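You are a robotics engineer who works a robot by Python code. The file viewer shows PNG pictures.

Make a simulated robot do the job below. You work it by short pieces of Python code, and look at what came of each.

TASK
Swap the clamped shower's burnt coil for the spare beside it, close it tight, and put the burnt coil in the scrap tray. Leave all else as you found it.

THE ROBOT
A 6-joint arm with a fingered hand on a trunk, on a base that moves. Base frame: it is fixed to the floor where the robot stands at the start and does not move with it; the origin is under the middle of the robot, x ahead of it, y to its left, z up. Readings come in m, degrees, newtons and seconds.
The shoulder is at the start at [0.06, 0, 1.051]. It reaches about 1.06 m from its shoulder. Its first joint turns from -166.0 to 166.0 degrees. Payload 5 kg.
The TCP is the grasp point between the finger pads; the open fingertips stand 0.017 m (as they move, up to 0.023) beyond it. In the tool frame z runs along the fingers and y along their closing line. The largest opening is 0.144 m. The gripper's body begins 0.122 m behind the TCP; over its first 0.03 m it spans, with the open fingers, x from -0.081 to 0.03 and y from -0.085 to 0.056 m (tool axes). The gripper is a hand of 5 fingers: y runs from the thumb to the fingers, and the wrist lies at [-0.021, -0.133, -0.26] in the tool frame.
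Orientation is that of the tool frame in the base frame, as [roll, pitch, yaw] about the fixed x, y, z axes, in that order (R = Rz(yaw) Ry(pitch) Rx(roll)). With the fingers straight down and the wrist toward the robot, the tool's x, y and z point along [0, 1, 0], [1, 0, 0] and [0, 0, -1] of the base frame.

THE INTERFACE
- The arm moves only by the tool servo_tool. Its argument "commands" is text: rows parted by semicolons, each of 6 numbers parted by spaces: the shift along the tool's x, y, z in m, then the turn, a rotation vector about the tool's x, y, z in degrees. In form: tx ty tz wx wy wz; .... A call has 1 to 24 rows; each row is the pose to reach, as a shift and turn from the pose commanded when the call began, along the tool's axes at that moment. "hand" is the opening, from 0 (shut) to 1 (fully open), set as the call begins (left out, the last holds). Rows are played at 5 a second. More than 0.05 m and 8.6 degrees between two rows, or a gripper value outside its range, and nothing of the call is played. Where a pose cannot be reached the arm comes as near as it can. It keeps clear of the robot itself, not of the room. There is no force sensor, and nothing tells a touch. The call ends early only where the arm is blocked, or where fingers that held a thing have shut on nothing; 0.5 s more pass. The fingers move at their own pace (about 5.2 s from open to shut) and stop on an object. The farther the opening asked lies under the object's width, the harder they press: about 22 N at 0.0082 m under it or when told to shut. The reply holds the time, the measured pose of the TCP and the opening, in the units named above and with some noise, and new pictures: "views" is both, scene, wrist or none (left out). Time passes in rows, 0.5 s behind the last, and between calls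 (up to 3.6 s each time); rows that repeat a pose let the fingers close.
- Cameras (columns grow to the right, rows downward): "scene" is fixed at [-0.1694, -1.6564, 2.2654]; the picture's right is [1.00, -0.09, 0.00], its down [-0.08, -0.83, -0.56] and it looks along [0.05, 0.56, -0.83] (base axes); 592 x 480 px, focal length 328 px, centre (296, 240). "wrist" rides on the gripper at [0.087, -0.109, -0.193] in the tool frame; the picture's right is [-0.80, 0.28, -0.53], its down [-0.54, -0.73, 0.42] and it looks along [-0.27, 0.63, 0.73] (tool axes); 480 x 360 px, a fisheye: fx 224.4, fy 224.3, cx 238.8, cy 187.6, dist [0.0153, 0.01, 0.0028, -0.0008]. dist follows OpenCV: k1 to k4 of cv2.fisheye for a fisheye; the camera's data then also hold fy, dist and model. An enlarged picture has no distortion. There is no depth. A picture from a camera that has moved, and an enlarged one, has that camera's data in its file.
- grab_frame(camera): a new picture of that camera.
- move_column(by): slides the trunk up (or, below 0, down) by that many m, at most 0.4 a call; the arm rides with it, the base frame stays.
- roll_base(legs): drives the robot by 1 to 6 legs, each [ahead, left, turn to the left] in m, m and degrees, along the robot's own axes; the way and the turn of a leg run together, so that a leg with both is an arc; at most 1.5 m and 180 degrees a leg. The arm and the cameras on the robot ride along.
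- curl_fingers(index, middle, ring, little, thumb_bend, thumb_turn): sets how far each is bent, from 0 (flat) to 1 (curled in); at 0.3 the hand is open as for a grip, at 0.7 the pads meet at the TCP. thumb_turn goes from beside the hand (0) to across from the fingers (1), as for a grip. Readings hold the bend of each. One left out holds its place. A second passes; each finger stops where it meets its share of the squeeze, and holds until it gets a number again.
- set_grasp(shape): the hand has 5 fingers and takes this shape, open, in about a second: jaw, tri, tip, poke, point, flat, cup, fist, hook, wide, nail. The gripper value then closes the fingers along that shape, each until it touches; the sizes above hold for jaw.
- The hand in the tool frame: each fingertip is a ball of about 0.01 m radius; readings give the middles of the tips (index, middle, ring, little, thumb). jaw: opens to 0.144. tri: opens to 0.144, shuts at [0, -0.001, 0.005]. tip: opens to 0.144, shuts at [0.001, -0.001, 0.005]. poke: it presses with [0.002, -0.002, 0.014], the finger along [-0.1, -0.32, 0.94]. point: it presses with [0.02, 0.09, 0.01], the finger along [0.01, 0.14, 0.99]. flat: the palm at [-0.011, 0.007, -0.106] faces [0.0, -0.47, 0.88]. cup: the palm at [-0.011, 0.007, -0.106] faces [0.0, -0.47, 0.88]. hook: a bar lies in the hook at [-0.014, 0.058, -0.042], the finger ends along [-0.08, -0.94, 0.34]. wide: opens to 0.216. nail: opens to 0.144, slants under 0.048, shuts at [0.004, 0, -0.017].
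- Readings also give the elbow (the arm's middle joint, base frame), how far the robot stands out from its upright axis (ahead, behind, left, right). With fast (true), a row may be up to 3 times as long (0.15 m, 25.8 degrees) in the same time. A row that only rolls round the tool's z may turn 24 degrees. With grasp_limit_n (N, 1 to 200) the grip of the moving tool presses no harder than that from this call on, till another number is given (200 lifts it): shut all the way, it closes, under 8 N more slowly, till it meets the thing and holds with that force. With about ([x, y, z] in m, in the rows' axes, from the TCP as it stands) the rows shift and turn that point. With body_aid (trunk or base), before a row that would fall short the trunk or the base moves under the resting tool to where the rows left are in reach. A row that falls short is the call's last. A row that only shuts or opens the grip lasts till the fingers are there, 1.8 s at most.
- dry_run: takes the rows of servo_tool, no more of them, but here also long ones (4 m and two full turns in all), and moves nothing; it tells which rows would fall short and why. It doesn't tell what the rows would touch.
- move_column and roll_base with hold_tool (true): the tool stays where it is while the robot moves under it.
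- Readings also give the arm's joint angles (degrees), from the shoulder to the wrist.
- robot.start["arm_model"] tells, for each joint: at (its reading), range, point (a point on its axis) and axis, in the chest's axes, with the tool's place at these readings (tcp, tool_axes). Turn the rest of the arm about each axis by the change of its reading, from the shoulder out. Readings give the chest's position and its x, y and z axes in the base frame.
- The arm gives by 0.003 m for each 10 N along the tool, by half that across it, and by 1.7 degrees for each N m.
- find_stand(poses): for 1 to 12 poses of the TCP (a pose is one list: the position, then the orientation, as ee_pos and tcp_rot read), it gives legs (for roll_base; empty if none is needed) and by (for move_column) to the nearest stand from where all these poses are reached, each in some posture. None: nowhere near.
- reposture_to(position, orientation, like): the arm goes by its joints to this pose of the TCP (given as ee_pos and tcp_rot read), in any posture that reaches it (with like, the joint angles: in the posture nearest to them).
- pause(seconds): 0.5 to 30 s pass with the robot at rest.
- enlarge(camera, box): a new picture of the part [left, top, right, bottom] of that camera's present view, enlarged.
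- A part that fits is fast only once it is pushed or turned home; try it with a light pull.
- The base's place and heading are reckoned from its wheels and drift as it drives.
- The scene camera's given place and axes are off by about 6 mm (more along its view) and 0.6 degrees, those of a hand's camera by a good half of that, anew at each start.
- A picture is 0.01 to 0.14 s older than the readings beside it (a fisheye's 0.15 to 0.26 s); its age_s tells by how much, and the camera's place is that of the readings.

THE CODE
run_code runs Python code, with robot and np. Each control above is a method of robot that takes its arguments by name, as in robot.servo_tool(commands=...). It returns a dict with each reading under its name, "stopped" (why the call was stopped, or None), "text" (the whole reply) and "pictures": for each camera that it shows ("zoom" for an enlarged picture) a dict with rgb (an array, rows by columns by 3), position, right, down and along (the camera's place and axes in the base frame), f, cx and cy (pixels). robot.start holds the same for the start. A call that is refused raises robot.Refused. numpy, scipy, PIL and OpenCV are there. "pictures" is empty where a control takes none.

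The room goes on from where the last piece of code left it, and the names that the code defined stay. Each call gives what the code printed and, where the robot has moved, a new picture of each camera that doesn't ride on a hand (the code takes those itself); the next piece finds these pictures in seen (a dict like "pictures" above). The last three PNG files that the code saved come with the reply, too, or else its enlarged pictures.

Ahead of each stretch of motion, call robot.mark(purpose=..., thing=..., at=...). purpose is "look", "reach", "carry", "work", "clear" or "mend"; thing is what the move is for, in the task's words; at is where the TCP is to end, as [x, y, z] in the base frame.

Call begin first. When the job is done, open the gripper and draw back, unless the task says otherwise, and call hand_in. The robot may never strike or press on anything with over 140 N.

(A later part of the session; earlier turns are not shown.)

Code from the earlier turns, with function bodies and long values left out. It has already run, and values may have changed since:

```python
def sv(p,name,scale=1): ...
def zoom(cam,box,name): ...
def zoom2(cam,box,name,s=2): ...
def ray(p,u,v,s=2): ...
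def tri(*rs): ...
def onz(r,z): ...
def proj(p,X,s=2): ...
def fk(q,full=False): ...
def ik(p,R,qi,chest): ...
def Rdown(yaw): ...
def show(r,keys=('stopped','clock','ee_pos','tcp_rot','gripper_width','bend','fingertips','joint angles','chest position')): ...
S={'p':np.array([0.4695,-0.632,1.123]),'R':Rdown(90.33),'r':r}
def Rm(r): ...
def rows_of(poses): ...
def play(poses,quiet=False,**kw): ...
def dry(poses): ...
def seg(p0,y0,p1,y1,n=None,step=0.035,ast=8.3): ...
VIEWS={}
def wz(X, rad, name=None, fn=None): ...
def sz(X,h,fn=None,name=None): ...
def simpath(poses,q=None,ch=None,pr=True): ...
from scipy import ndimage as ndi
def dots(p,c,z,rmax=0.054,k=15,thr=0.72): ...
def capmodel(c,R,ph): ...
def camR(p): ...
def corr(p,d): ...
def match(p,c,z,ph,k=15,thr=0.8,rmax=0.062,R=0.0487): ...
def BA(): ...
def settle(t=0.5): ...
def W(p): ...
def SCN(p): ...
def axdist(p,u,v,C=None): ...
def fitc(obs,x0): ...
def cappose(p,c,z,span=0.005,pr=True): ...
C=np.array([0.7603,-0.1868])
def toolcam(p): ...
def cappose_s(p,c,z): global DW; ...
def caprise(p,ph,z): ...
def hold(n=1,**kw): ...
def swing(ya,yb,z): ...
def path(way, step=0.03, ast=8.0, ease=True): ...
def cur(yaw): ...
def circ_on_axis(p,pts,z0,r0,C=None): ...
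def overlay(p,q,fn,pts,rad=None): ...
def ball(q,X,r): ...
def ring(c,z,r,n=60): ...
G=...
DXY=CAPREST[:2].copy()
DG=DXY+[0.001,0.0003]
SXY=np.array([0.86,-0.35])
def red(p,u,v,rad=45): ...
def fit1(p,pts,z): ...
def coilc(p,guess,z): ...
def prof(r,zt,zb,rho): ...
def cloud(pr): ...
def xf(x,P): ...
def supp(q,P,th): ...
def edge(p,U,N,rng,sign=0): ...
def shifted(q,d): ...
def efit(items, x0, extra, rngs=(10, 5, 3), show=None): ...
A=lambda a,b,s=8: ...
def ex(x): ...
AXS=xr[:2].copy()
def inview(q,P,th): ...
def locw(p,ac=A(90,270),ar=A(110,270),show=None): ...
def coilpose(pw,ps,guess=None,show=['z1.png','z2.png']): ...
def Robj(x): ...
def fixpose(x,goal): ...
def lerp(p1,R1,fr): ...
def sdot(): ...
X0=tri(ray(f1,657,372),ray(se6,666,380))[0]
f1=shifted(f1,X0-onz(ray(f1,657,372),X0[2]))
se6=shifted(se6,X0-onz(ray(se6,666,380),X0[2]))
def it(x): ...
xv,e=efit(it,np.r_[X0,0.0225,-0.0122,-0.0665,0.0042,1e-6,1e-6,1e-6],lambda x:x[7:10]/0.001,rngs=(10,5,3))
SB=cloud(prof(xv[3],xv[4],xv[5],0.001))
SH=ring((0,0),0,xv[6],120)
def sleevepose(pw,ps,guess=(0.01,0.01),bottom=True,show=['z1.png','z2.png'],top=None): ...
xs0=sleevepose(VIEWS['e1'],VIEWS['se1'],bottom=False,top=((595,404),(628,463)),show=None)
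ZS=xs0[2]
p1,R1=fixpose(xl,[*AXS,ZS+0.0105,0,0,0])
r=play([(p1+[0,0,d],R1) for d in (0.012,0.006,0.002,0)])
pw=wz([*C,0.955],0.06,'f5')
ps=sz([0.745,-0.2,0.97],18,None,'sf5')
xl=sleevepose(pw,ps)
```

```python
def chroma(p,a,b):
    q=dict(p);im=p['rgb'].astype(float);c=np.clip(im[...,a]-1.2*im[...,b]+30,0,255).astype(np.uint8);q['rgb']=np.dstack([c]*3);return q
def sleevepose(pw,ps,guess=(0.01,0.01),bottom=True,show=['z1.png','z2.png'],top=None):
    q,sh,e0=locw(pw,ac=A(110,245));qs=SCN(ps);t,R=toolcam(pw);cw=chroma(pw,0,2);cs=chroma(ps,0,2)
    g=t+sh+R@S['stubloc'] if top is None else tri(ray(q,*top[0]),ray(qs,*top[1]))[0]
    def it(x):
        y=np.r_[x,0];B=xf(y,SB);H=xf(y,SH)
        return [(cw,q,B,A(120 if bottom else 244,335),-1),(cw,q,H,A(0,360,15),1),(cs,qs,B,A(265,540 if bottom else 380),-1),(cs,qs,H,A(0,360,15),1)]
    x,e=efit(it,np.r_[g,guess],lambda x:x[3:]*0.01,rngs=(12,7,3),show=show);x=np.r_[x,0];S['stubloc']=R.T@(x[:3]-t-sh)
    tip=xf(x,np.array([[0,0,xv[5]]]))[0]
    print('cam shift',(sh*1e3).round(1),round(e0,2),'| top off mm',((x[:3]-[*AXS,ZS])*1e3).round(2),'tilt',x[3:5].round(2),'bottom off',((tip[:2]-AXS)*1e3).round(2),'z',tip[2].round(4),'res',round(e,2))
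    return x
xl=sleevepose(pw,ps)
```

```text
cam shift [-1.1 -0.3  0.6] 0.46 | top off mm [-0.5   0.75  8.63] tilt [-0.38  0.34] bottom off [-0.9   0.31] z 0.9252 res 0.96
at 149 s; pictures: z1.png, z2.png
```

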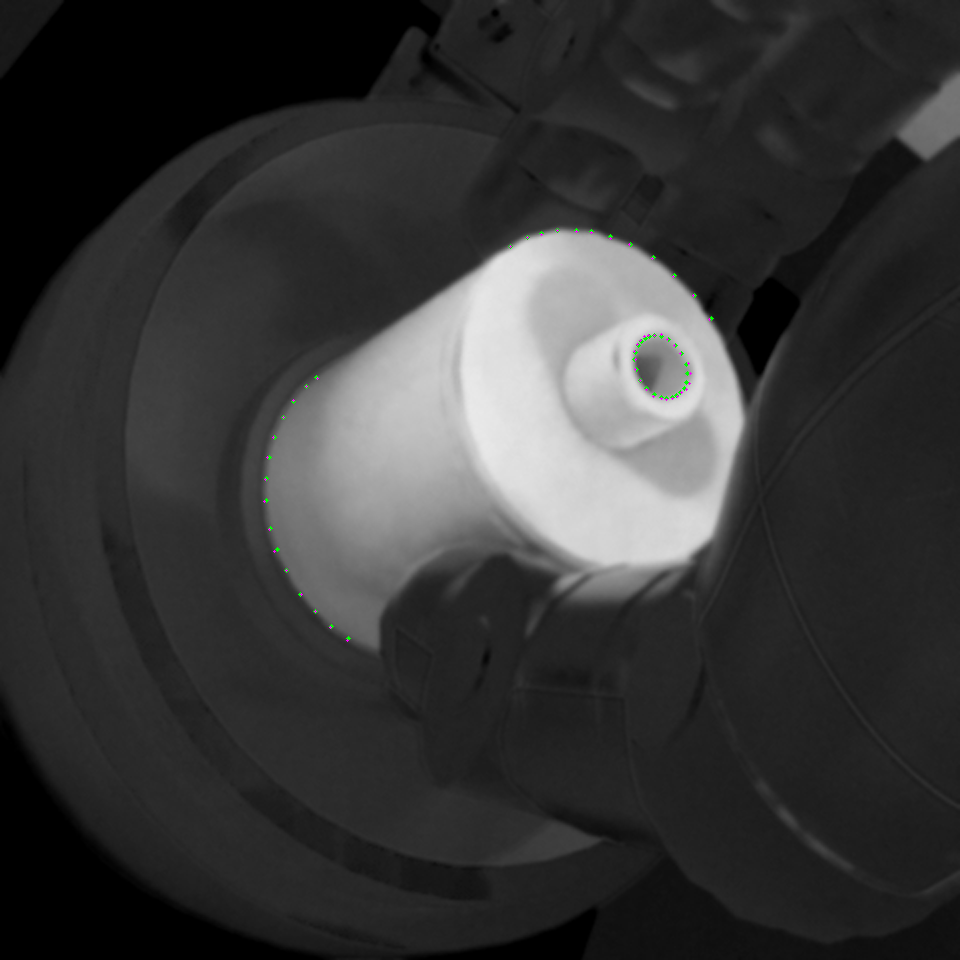

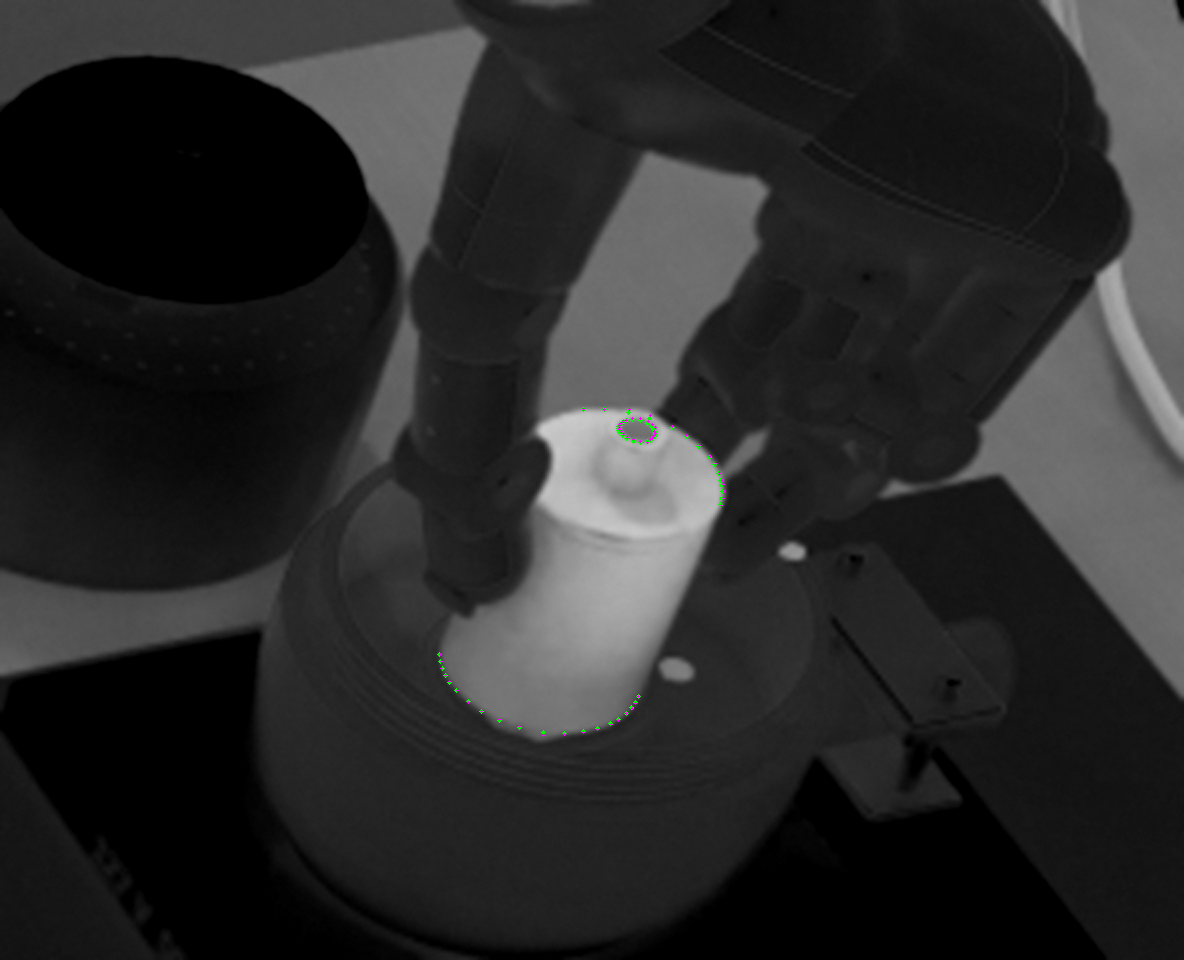

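```python
p1=S['p']+[0.0007,-0.0005,0];R1=S['R'].copy()
robot.mark(purpose='work',thing='orange sleeve',at=list(p1-[0,0,0.0086]))
r=play([(p1-[0,0,d],R1) for d in (0,0.001,0.003,0.006,0.0086)]);settle()
PSL=S['p'].copy()
pw=wz([*C,0.955],0.06,'f6','z1.png');ps=sz([0.745,-0.2,0.97],18,'z2.png','sf6');xl=sleevepose(pw,ps,bottom=False,show=None)
def stubpx(ps):
    qs=SCN(ps);x,e=efit(lambda x:[(ps,qs,ring(x,0.9835,xv[6],120),A(0,360,10),1)],AXS.copy(),lambda x:np.zeros(1),rngs=(7,4,3));return ((x-AXS)*1e3).round(2)
print(stubpx(VIEWS['se1']),stubpx(VIEWS['open1']),stubpx(ps))
```

```text
t 150.2 pos [0.7591, -0.187, 0.9636] rot [179.5, 0.9, 105.2] w 0.0372 dp mm [-0.4  0.5  0.6] dw [-0.28  0.09  0.2 ] q [6.1, 2.7, 0.0, 118.4, 20.7, 29.9, -50.8] chest [0.1487, -0.1981, 1.051]
  tips [0.0128, 0.0293, 0.0043] [-0.0119, 0.0276, 0.0065] [0.0003, -0.0288, 0.0034] bend [0.6, 0.6, 1.0, 1.0, 0.6, 1.0]
settled [0.7593, -0.187, 0.9634] [179.5, 0.9, 105.2] w 0.0372 dp [-0.2  0.5  0.4] dw [-0.28  0.09  0.2 ]
cam shift [-1.3 -0.5 -0. ] 0.41 | top off mm [ 0.57 -0.47  1.42] tilt [-0.44  0.42] bottom off [ 0.08 -0.98] z 0.918 res 0.76
[-0.34 -0.63] [-0.31 -0.43] [1.04 0.37]
at 151 s; pictures: scene, z1.png, z2.png
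```

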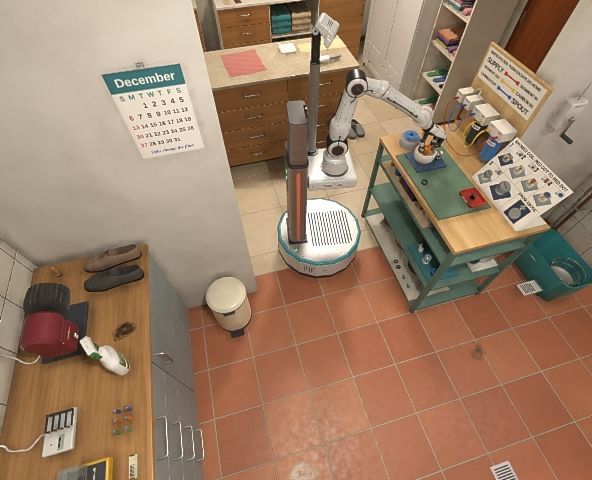

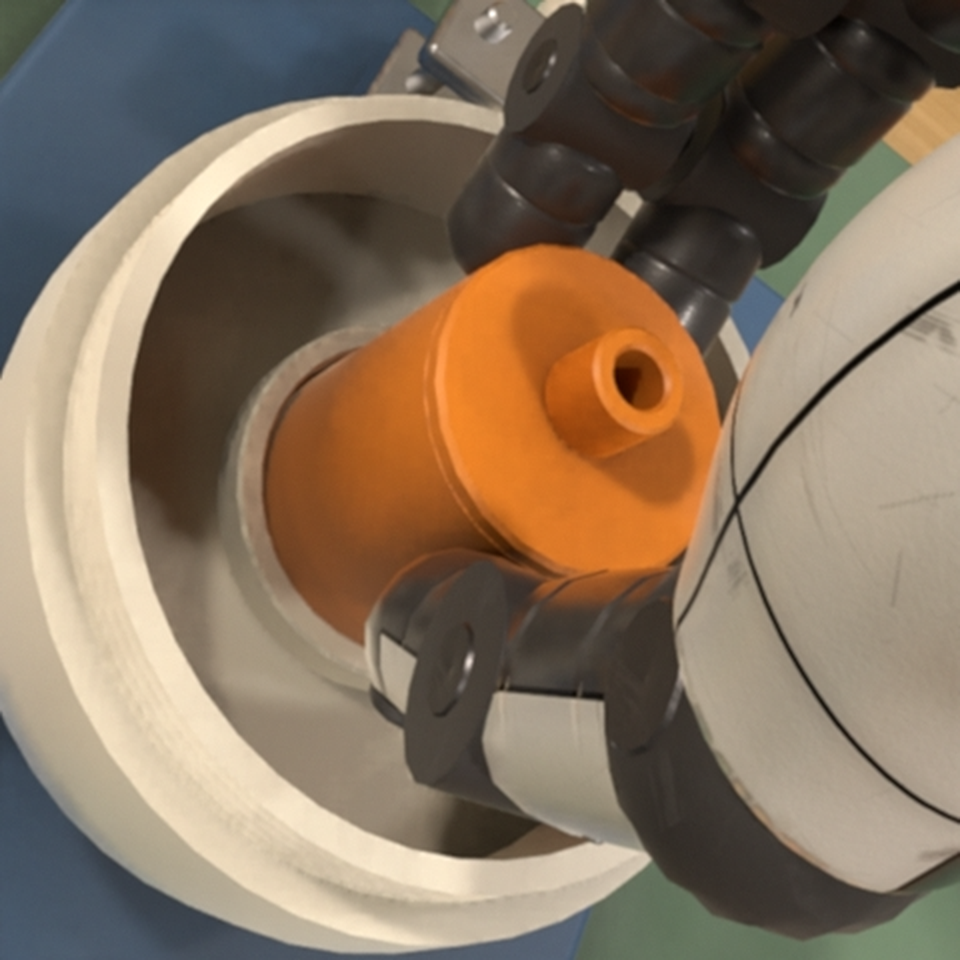

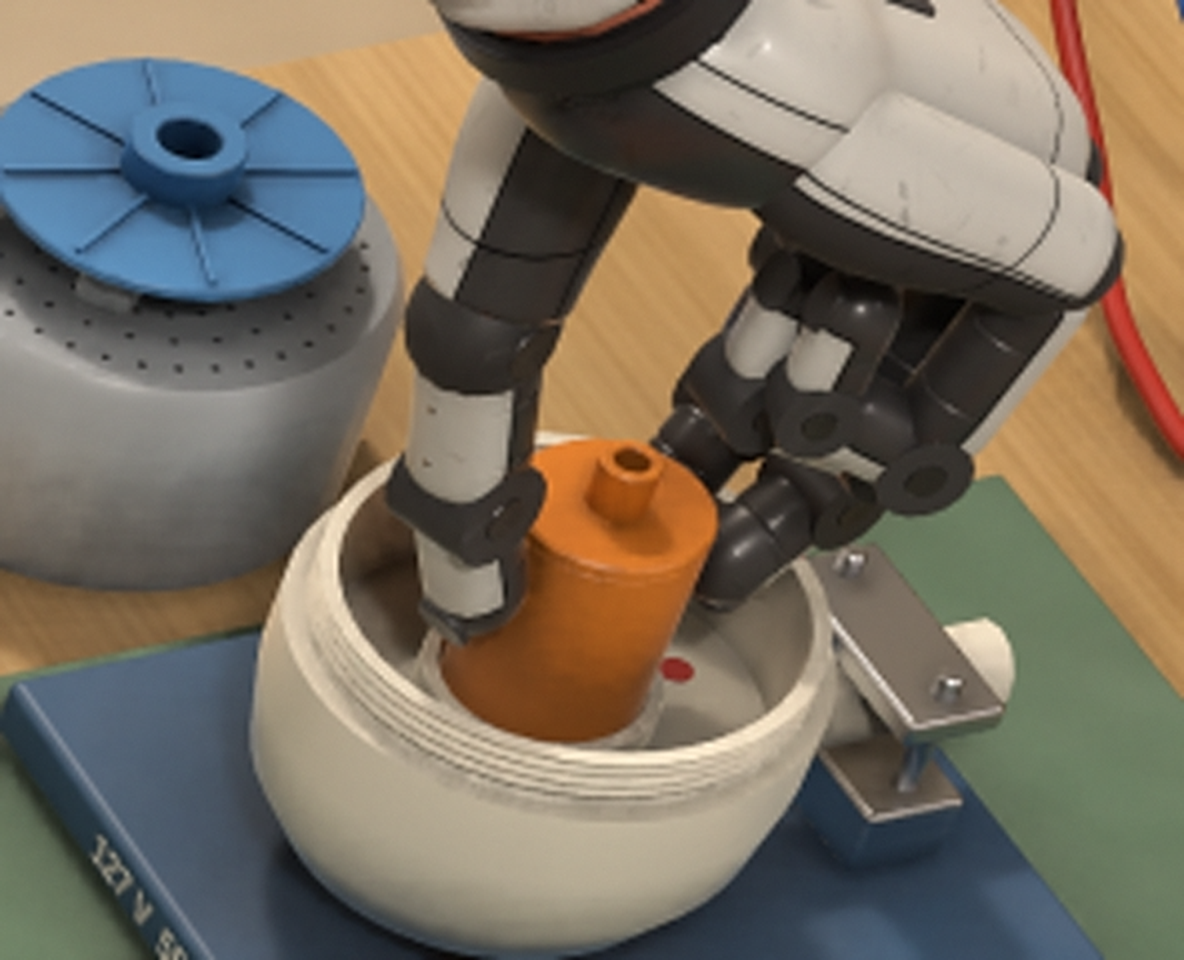

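```python
PSL=PSL+[-0.0004,0,0]
r=play([(PSL-[0,0,d],R1) for d in (0.0015,0.0035,0.005)])
ps=sz([0.745,-0.2,0.97],18,'z2.png','sf7');print('pressed',stubpx(ps))
r=play([(PSL+[0,0,d],R1) for d in (-0.003,-0.001,0.0002)]);settle()
pw=wz([*C,0.955],0.06,'f8','z1.png');ps=sz([0.745,-0.2,0.97],18,'z2.png','sf8');print('pulled',stubpx(ps));xl=sleevepose(pw,ps,bottom=False,show=None)
```

```text
t 151.6 pos [0.7594, -0.1879, 0.9618] rot [179.4, 0.9, 105.3] w 0.0372 dp mm [ 0.3 -0.4  3.8] dw [-0.26 -0.01  0.3 ] q [5.9, 2.9, 0.0, 118.6, 21.1, 29.2, -50.9] chest [0.1483, -0.1983, 1.0511]
  tips [0.0124, 0.0281, 0.0048] [-0.0123, 0.0284, 0.0057] [0.0003, -0.0288, 0.0034] bend [0.6, 0.6, 1.0, 1.0, 0.6, 1.0]
pressed [-0.35 -0.67]
t 152.7 pos [0.7609, -0.1873, 0.9612] rot [179.7, 0.9, 105.3] w 0.0368 dp mm [ 1.8  0.2 -2. ] dw [-0.33  0.28  0.3 ] q [5.9, 2.8, 0.0, 118.5, 20.6, 29.7, -50.5] chest [0.1489, -0.1982, 1.0509]
  tips [0.0108, 0.0282, 0.005] [-0.0123, 0.0284, 0.0057] [0.0001, -0.0295, 0.0039] bend [0.6, 0.6, 1.0, 1.0, 0.6, 1.0]
settled [0.7609, -0.1871, 0.9612] [179.7, 0.9, 105.3] w 0.0362 dp [ 1.8  0.4 -2. ] dw [-0.33  0.28  0.3 ]
pulled [-0.36 -0.69]
cam shift [-0.2 -0.6 -1.1] 0.4 | top off mm [0.04 0.14 0.1 ] tilt [-0.77 -0.19] bottom off [ 0.25 -0.75] z 0.9167 res 0.84
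at 153 s; pictures: scene, z1.png, z2.png
```

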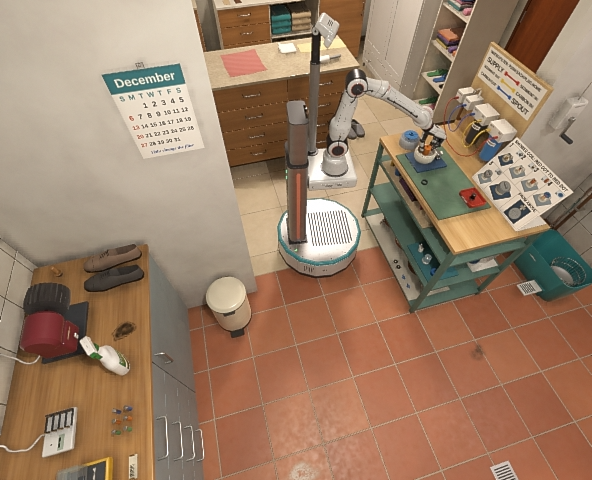

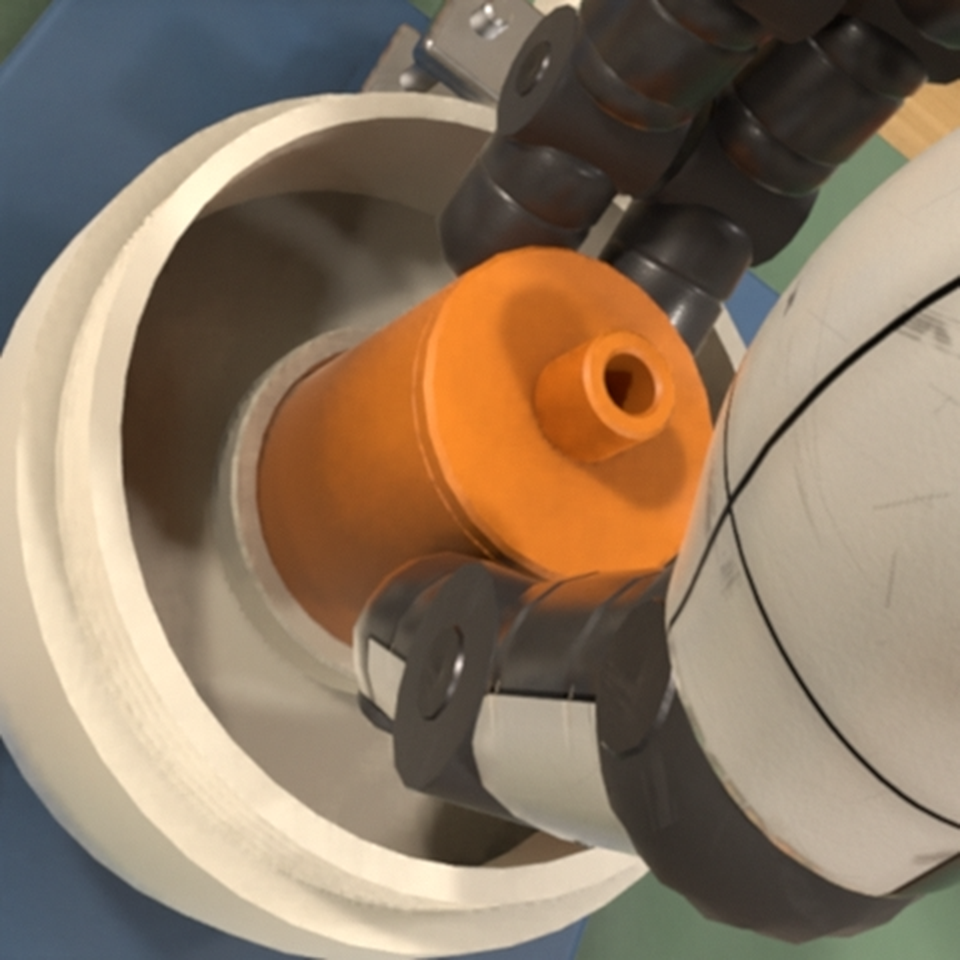

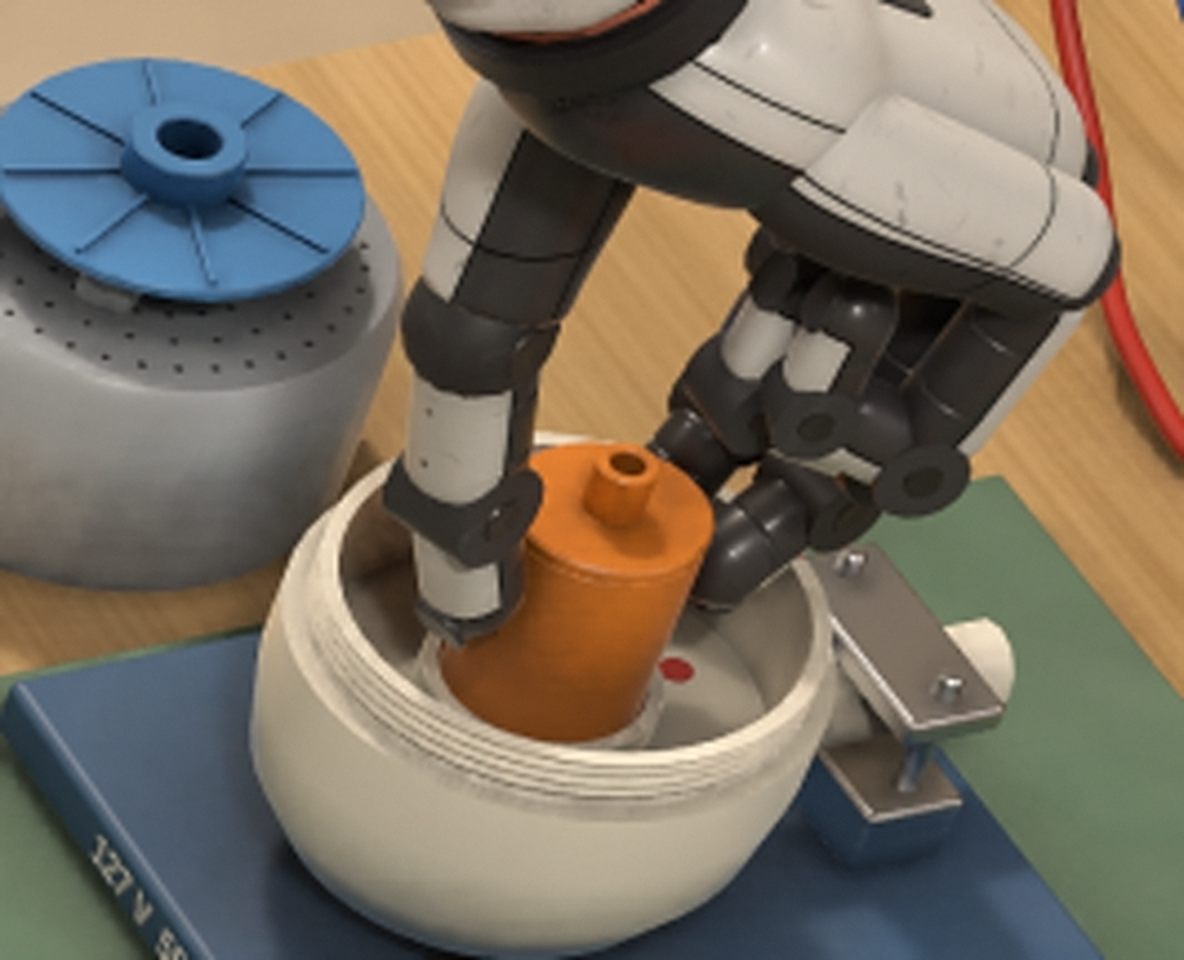

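```python
robot.mark(purpose='clear',thing='orange sleeve',at=[G[0],G[1],1.01])
r=play([(PSL-[0,0,0.001],R1)]*3,hand=0.38)
if r['gripper_width']<0.05: settle(0.5)
if S['r']['gripper_width']>=0.05:
    r=play(lerp(np.array([*G,1.005]),Rdown(105),(0.2,0.55,1)))
    robot.mark(purpose='reach',thing='blue disc',at=[DG[0],DG[1],0.918])
    P=path([cur(105),[0.756,-0.16,1.024,108],[0.747,-0.07,1.015,122],[*DG,0.97,135],[*DG,0.948,135]],step=0.028)
    r=play(P,hand=0.76)
    if r['gripper_width']>0.105:
        r=play([([*DG,z],Rdown(135)) for z in (0.936,0.925,0.92,0.9185)]);settle()
    p=wz([*DXY,0.91],0.07,'h1','z1.png');sz([0.72,-0.015,0.91],16,'z2.png','sh1');print(toolcam(p)[0]);print(stubpx(sz([0.745,-0.2,0.97],18,'z3.png')))
```

```text
t 154.2 pos [0.7613, -0.1873, 0.9609] rot [179.7, 0.9, 105.3] w 0.0504 dp mm [ 2.2  0.2 -1.1] dw [-0.33  0.28  0.3 ] q [5.9, 2.9, 0.0, 118.4, 20.8, 29.6, -50.7] chest [0.1487, -0.1981, 1.051]
  tips [0.012, 0.0363, 0.0051] [-0.0127, 0.0365, 0.0061] [0.0011, -0.0371, 0.0048] bend [0.55, 0.55, 1.0, 1.0, 0.56, 1.0]
t 155.3 pos [0.7605, -0.1876, 1.0031] rot [-179.9, 0.2, 105.3] w 0.0546 dp mm [ 0.2 -0.8 -1.9] dw [-0.22  0.04  0.3 ] q [6.2, 0.7, 0.0, 114.4, 14.1, 37.2, -47.1] chest [0.1487, -0.1981, 1.051]
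  tips [0.012, 0.0363, 0.0051] [-0.0131, 0.0366, 0.0054] [-0.0003, -0.0391, 0.0048] bend [0.55, 0.55, 0.95, 0.96, 0.55, 1.0]
t 158.1 pos [0.7376, 0.004, 0.9482] rot [-179.8, 0.0, 134.8] w 0.1106 dp mm [ 0.5 -0.1  0.2] dw [-0.14  0.14 -0.2 ] q [-11.2, 8.5, 0.0, 113.6, 29.3, 36.9, -71.6] chest [0.1488, -0.1977, 1.051]
  tips [0.0119, 0.0655, 0.0057] [-0.0128, 0.065, 0.0066] [0.0003, -0.0666, 0.0045] bend [0.4, 0.39, 0.95, 0.96, 0.39, 0.99]
t 159.7 pos [0.7365, 0.0045, 0.9182] rot [-179.8, 0.0, 134.8] w 0.1106 dp mm [-0.6  0.4 -0.3] dw [-0.14  0.14 -0.2 ] q [-11.4, 10.9, 0.0, 115.4, 34.9, 33.1, -75.8] chest [0.1488, -0.1977, 1.051]
  tips [0.0119, 0.0655, 0.0057] [-0.0128, 0.065, 0.0066] [0.0003, -0.0666, 0.0045] bend [0.4, 0.39, 0.95, 0.96, 0.39, 0.99]
settled [0.7365, 0.0045, 0.9183] [-179.8, 0.0, 134.8] w 0.1106 dp [-0.6  0.4 -0.2] dw [-0.14  0.14 -0.2 ]
[0.7348 0.0051 0.9186]
[-0.26 -0.82]
at 160 s; pictures: scene, z1.png, z2.png, z3.png
```

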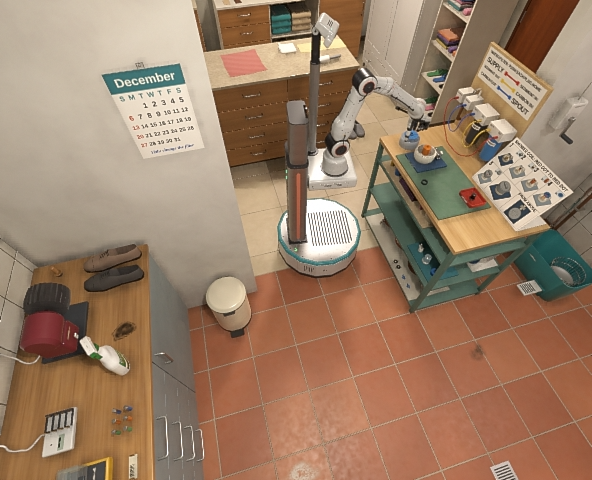

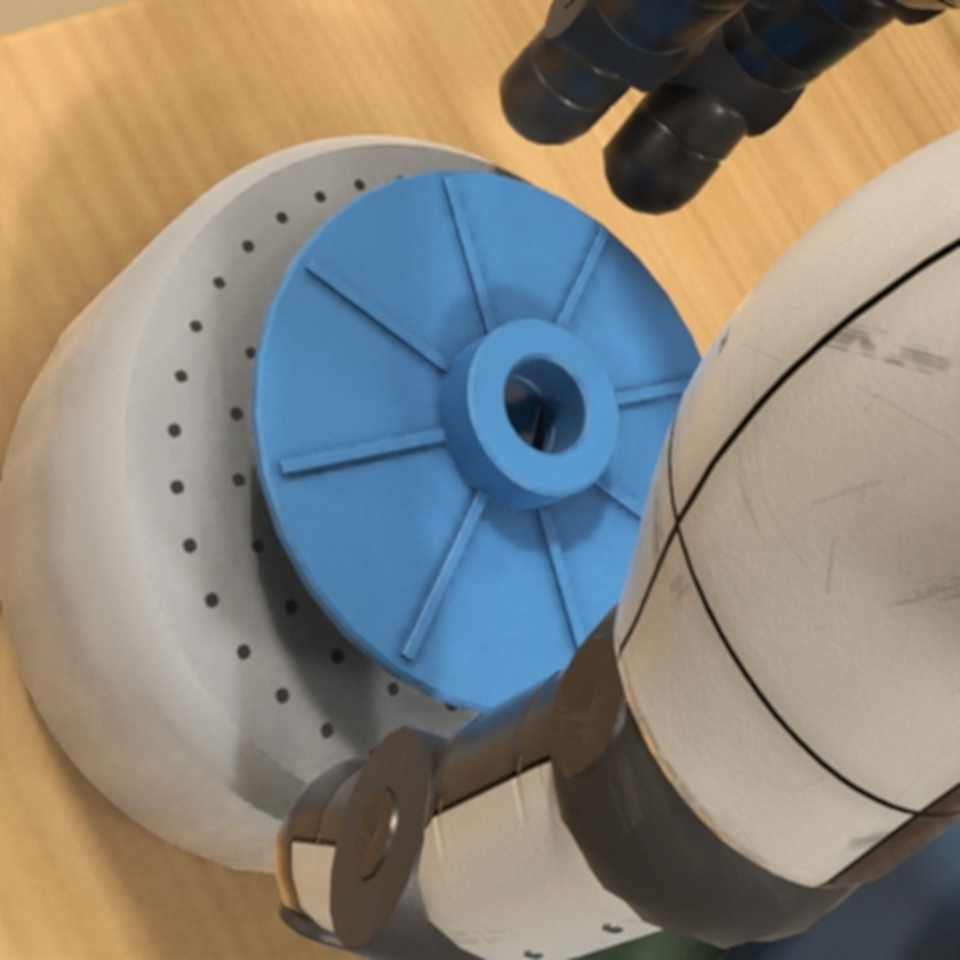

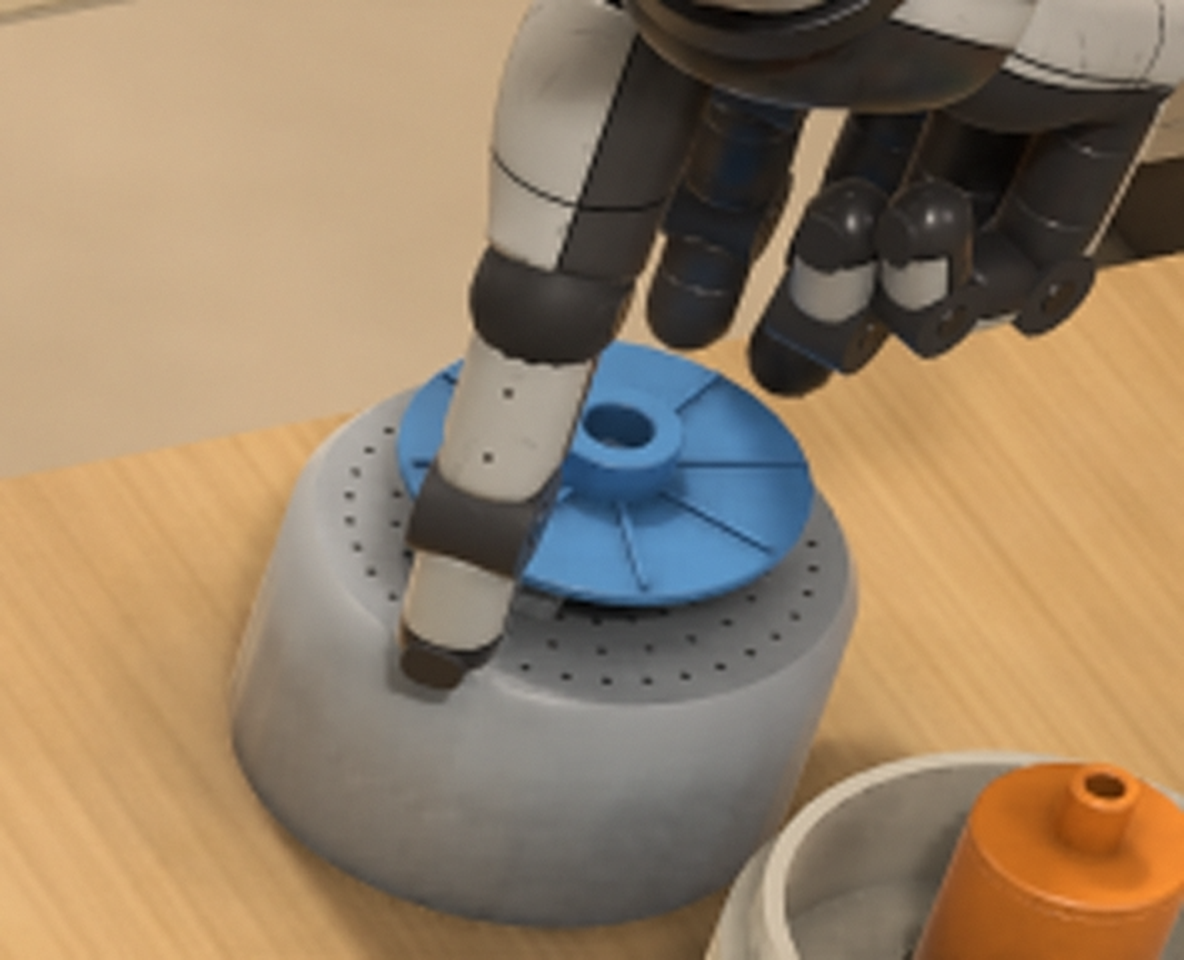

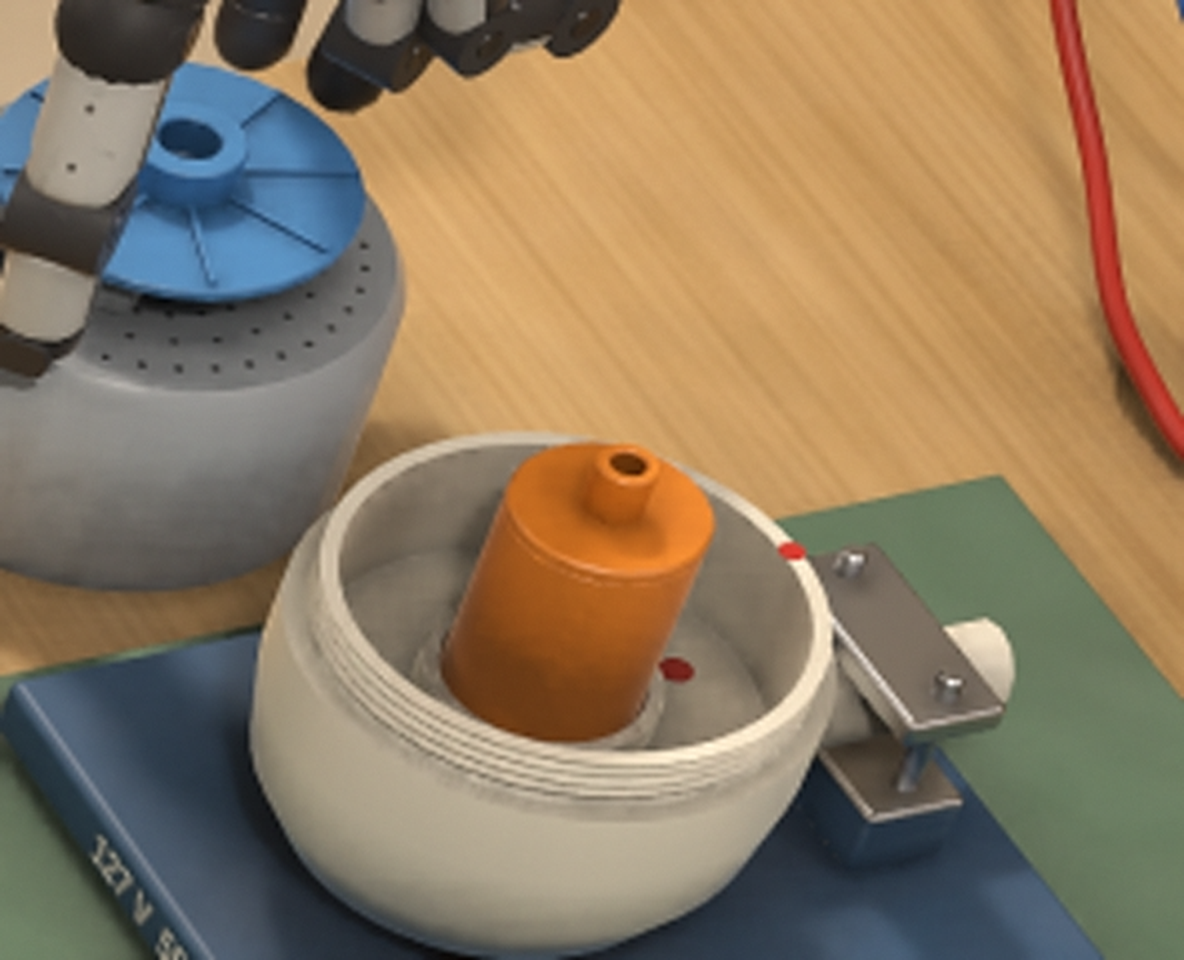

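```python
t,R=toolcam(VIEWS['h1']);X=tri(ray(W(VIEWS['h1']),544,404),ray(SCN(VIEWS['sh1']),618,427));loc=R.T@(X[0]-t);print(X,loc)
d=R@(loc-[0.0003,-0.0004,-0.0058]);print(d)
DG2=np.array([*DG,0.9185])+np.clip(d,-0.002,0.002)
r=play([(DG2,Rdown(135))]*5,hand=0.0,grasp_limit_n=10)
settle(0.5);print(S['r']['fingertips'])
if 0.072<S['r']['gripper_width']<0.09:
    robot.mark(purpose='carry',thing='blue disc',at=[G[0],G[1],0.9775])
    r=play([(DG2+[0,0,z],Rdown(135)) for z in (0.004,0.012)])
p=wz([*DXY,0.92],0.07,'h2','z1.png');sz([0.72,-0.015,0.91],16,'z2.png','sh2');
```

```text
(array([0.7358, 0.0053, 0.9234]), [0.0001, 0.0001]) [-0.0006  0.0007 -0.0049]
[ 0.0014  0.0002 -0.0009]
t 161.7 pos [0.7378, 0.0046, 0.9162] rot [-179.8, 0.0, 134.8] w 0.0815 dp mm [-0.7  0.3 -1.4] dw [-0.14  0.14 -0.2 ] q [-11.3, 11.1, 0.0, 115.2, 35.0, 33.1, -76.0] chest [0.1489, -0.1977, 1.051]
  tips [0.0116, 0.0475, 0.005] [-0.0135, 0.0467, 0.0057] [-0.0001, -0.0559, 0.0042] bend [0.49, 0.5, 0.95, 0.96, 0.46, 0.99]
settled [0.7378, 0.0046, 0.9162] [-179.8, 0.0, 134.8] w 0.078 dp [-0.7  0.3 -1.4] dw [-0.14  0.14 -0.2 ]
[[0.0119, 0.047, 0.0057], [-0.0135, 0.0467, 0.0057], [-0.0347, -0.01, -0.085], [-0.0502, -0.0102, -0.0939], [-0.0003, -0.0535, 0.0046]]
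t 163.2 pos [0.7381, 0.0042, 0.929] rot [-179.8, 0.0, 134.8] w 0.077 dp mm [-0.4 -0.1 -0.6] dw [-0.14  0.14 -0.2 ] q [-11.3, 10.2, 0.0, 114.4, 32.6, 34.6, -74.0] chest [0.1489, -0.1976, 1.051]
  tips [0.0119, 0.047, 0.0057] [-0.0135, 0.0467, 0.0057] [-0.0001, -0.0529, 0.0034] bend [0.49, 0.5, 1.0, 1.0, 0.48, 1.0]
at 163 s; pictures: scene, z1.png, z2.png
```

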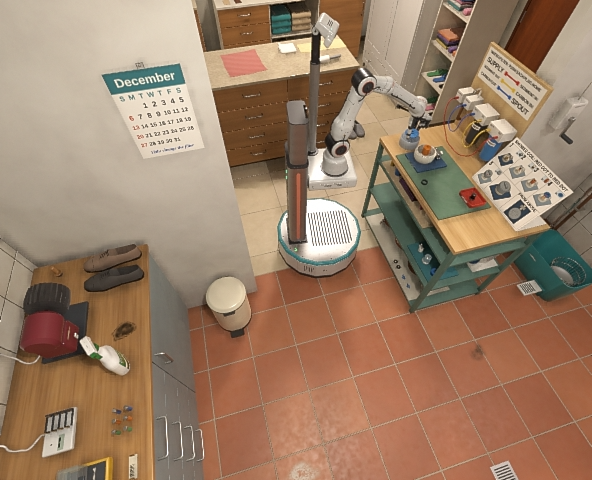

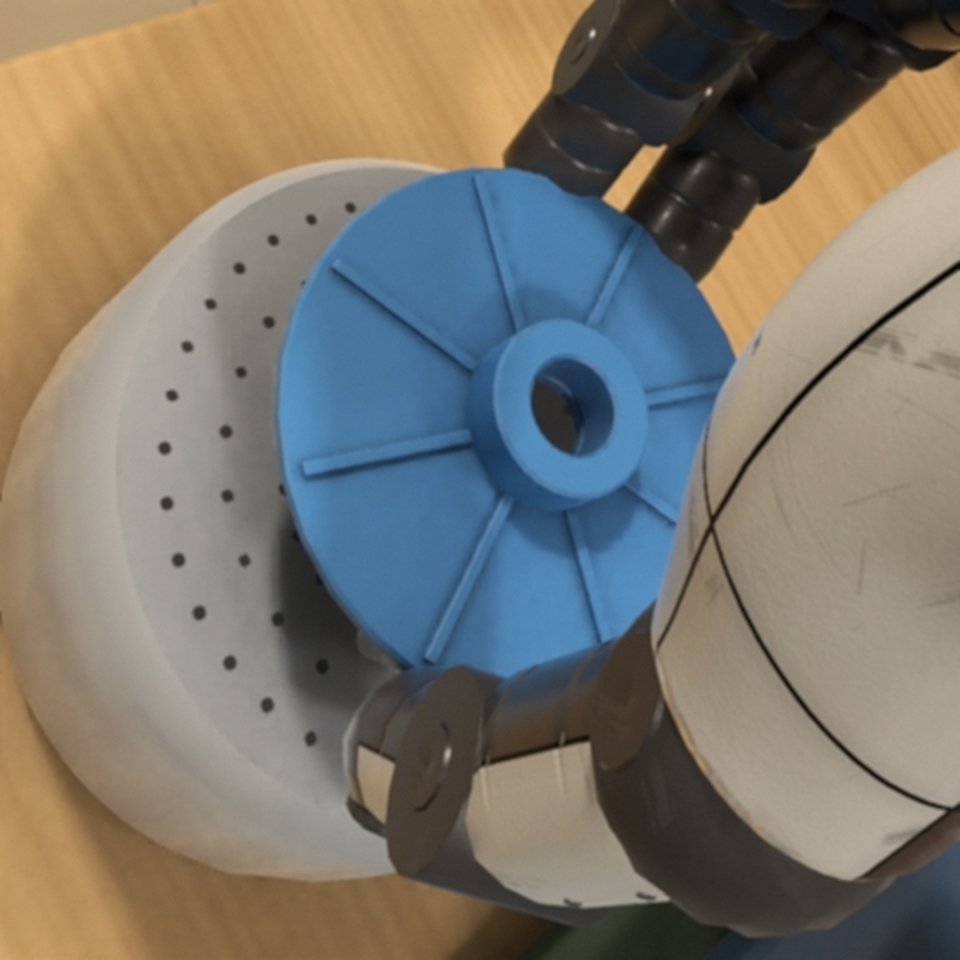

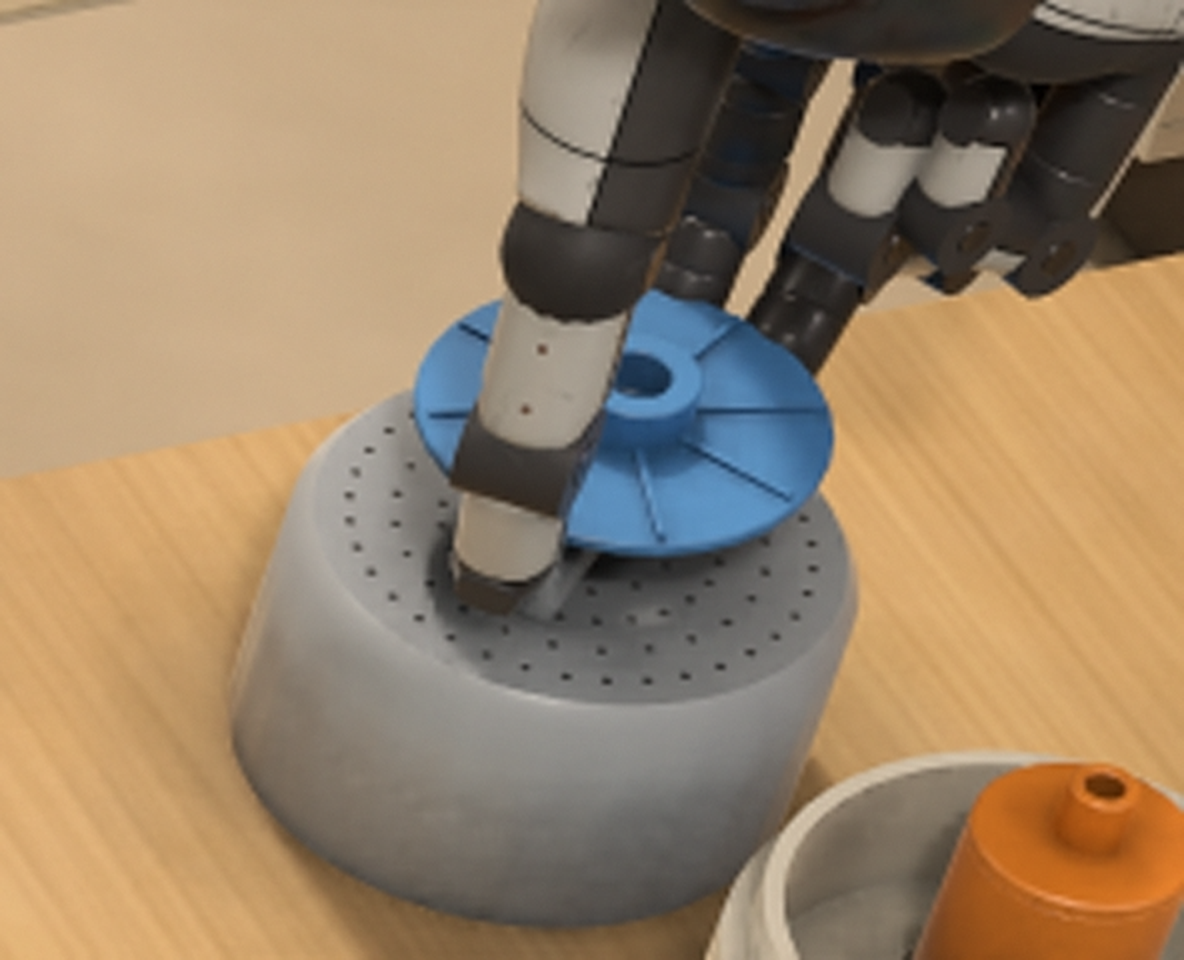

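```python
P=path([cur(135),[*DG2[:2],0.97,135],[0.748,-0.08,1.02,120],[0.758,-0.17,1.02,107],[*G,1.005,105],[*G,0.995,105]])
r=play(P);settle()
p=wz([*C,0.975],0.065,'h3','z1.png');sz([0.745,-0.2,0.99],18,'z2.png','sh3');print(toolcam(p)[0])
```

```text
t 165.8 pos [0.7594, -0.1878, 0.9947] rot [179.9, 0.1, 105.0] w 0.077 dp mm [-0.9 -1.  -0.3] dw [-0.07 -0.12  0.  ] q [6.3, 1.1, 0.0, 115.4, 15.9, 35.6, -48.1] chest [0.1488, -0.1981, 1.051]
  tips [0.0119, 0.047, 0.0057] [-0.0135, 0.0467, 0.0057] [-0.0001, -0.0529, 0.0034] bend [0.49, 0.5, 1.0, 1.0, 0.48, 1.0]
settled [0.7592, -0.1877, 0.9948] [179.9, 0.2, 105.0] w 0.077 dp [-1.1 -0.9 -0.2] dw [-0.17 -0.15  0.  ]
[ 0.7593 -0.1872  0.996 ]
at 166 s; pictures: scene, z1.png, z2.png
```

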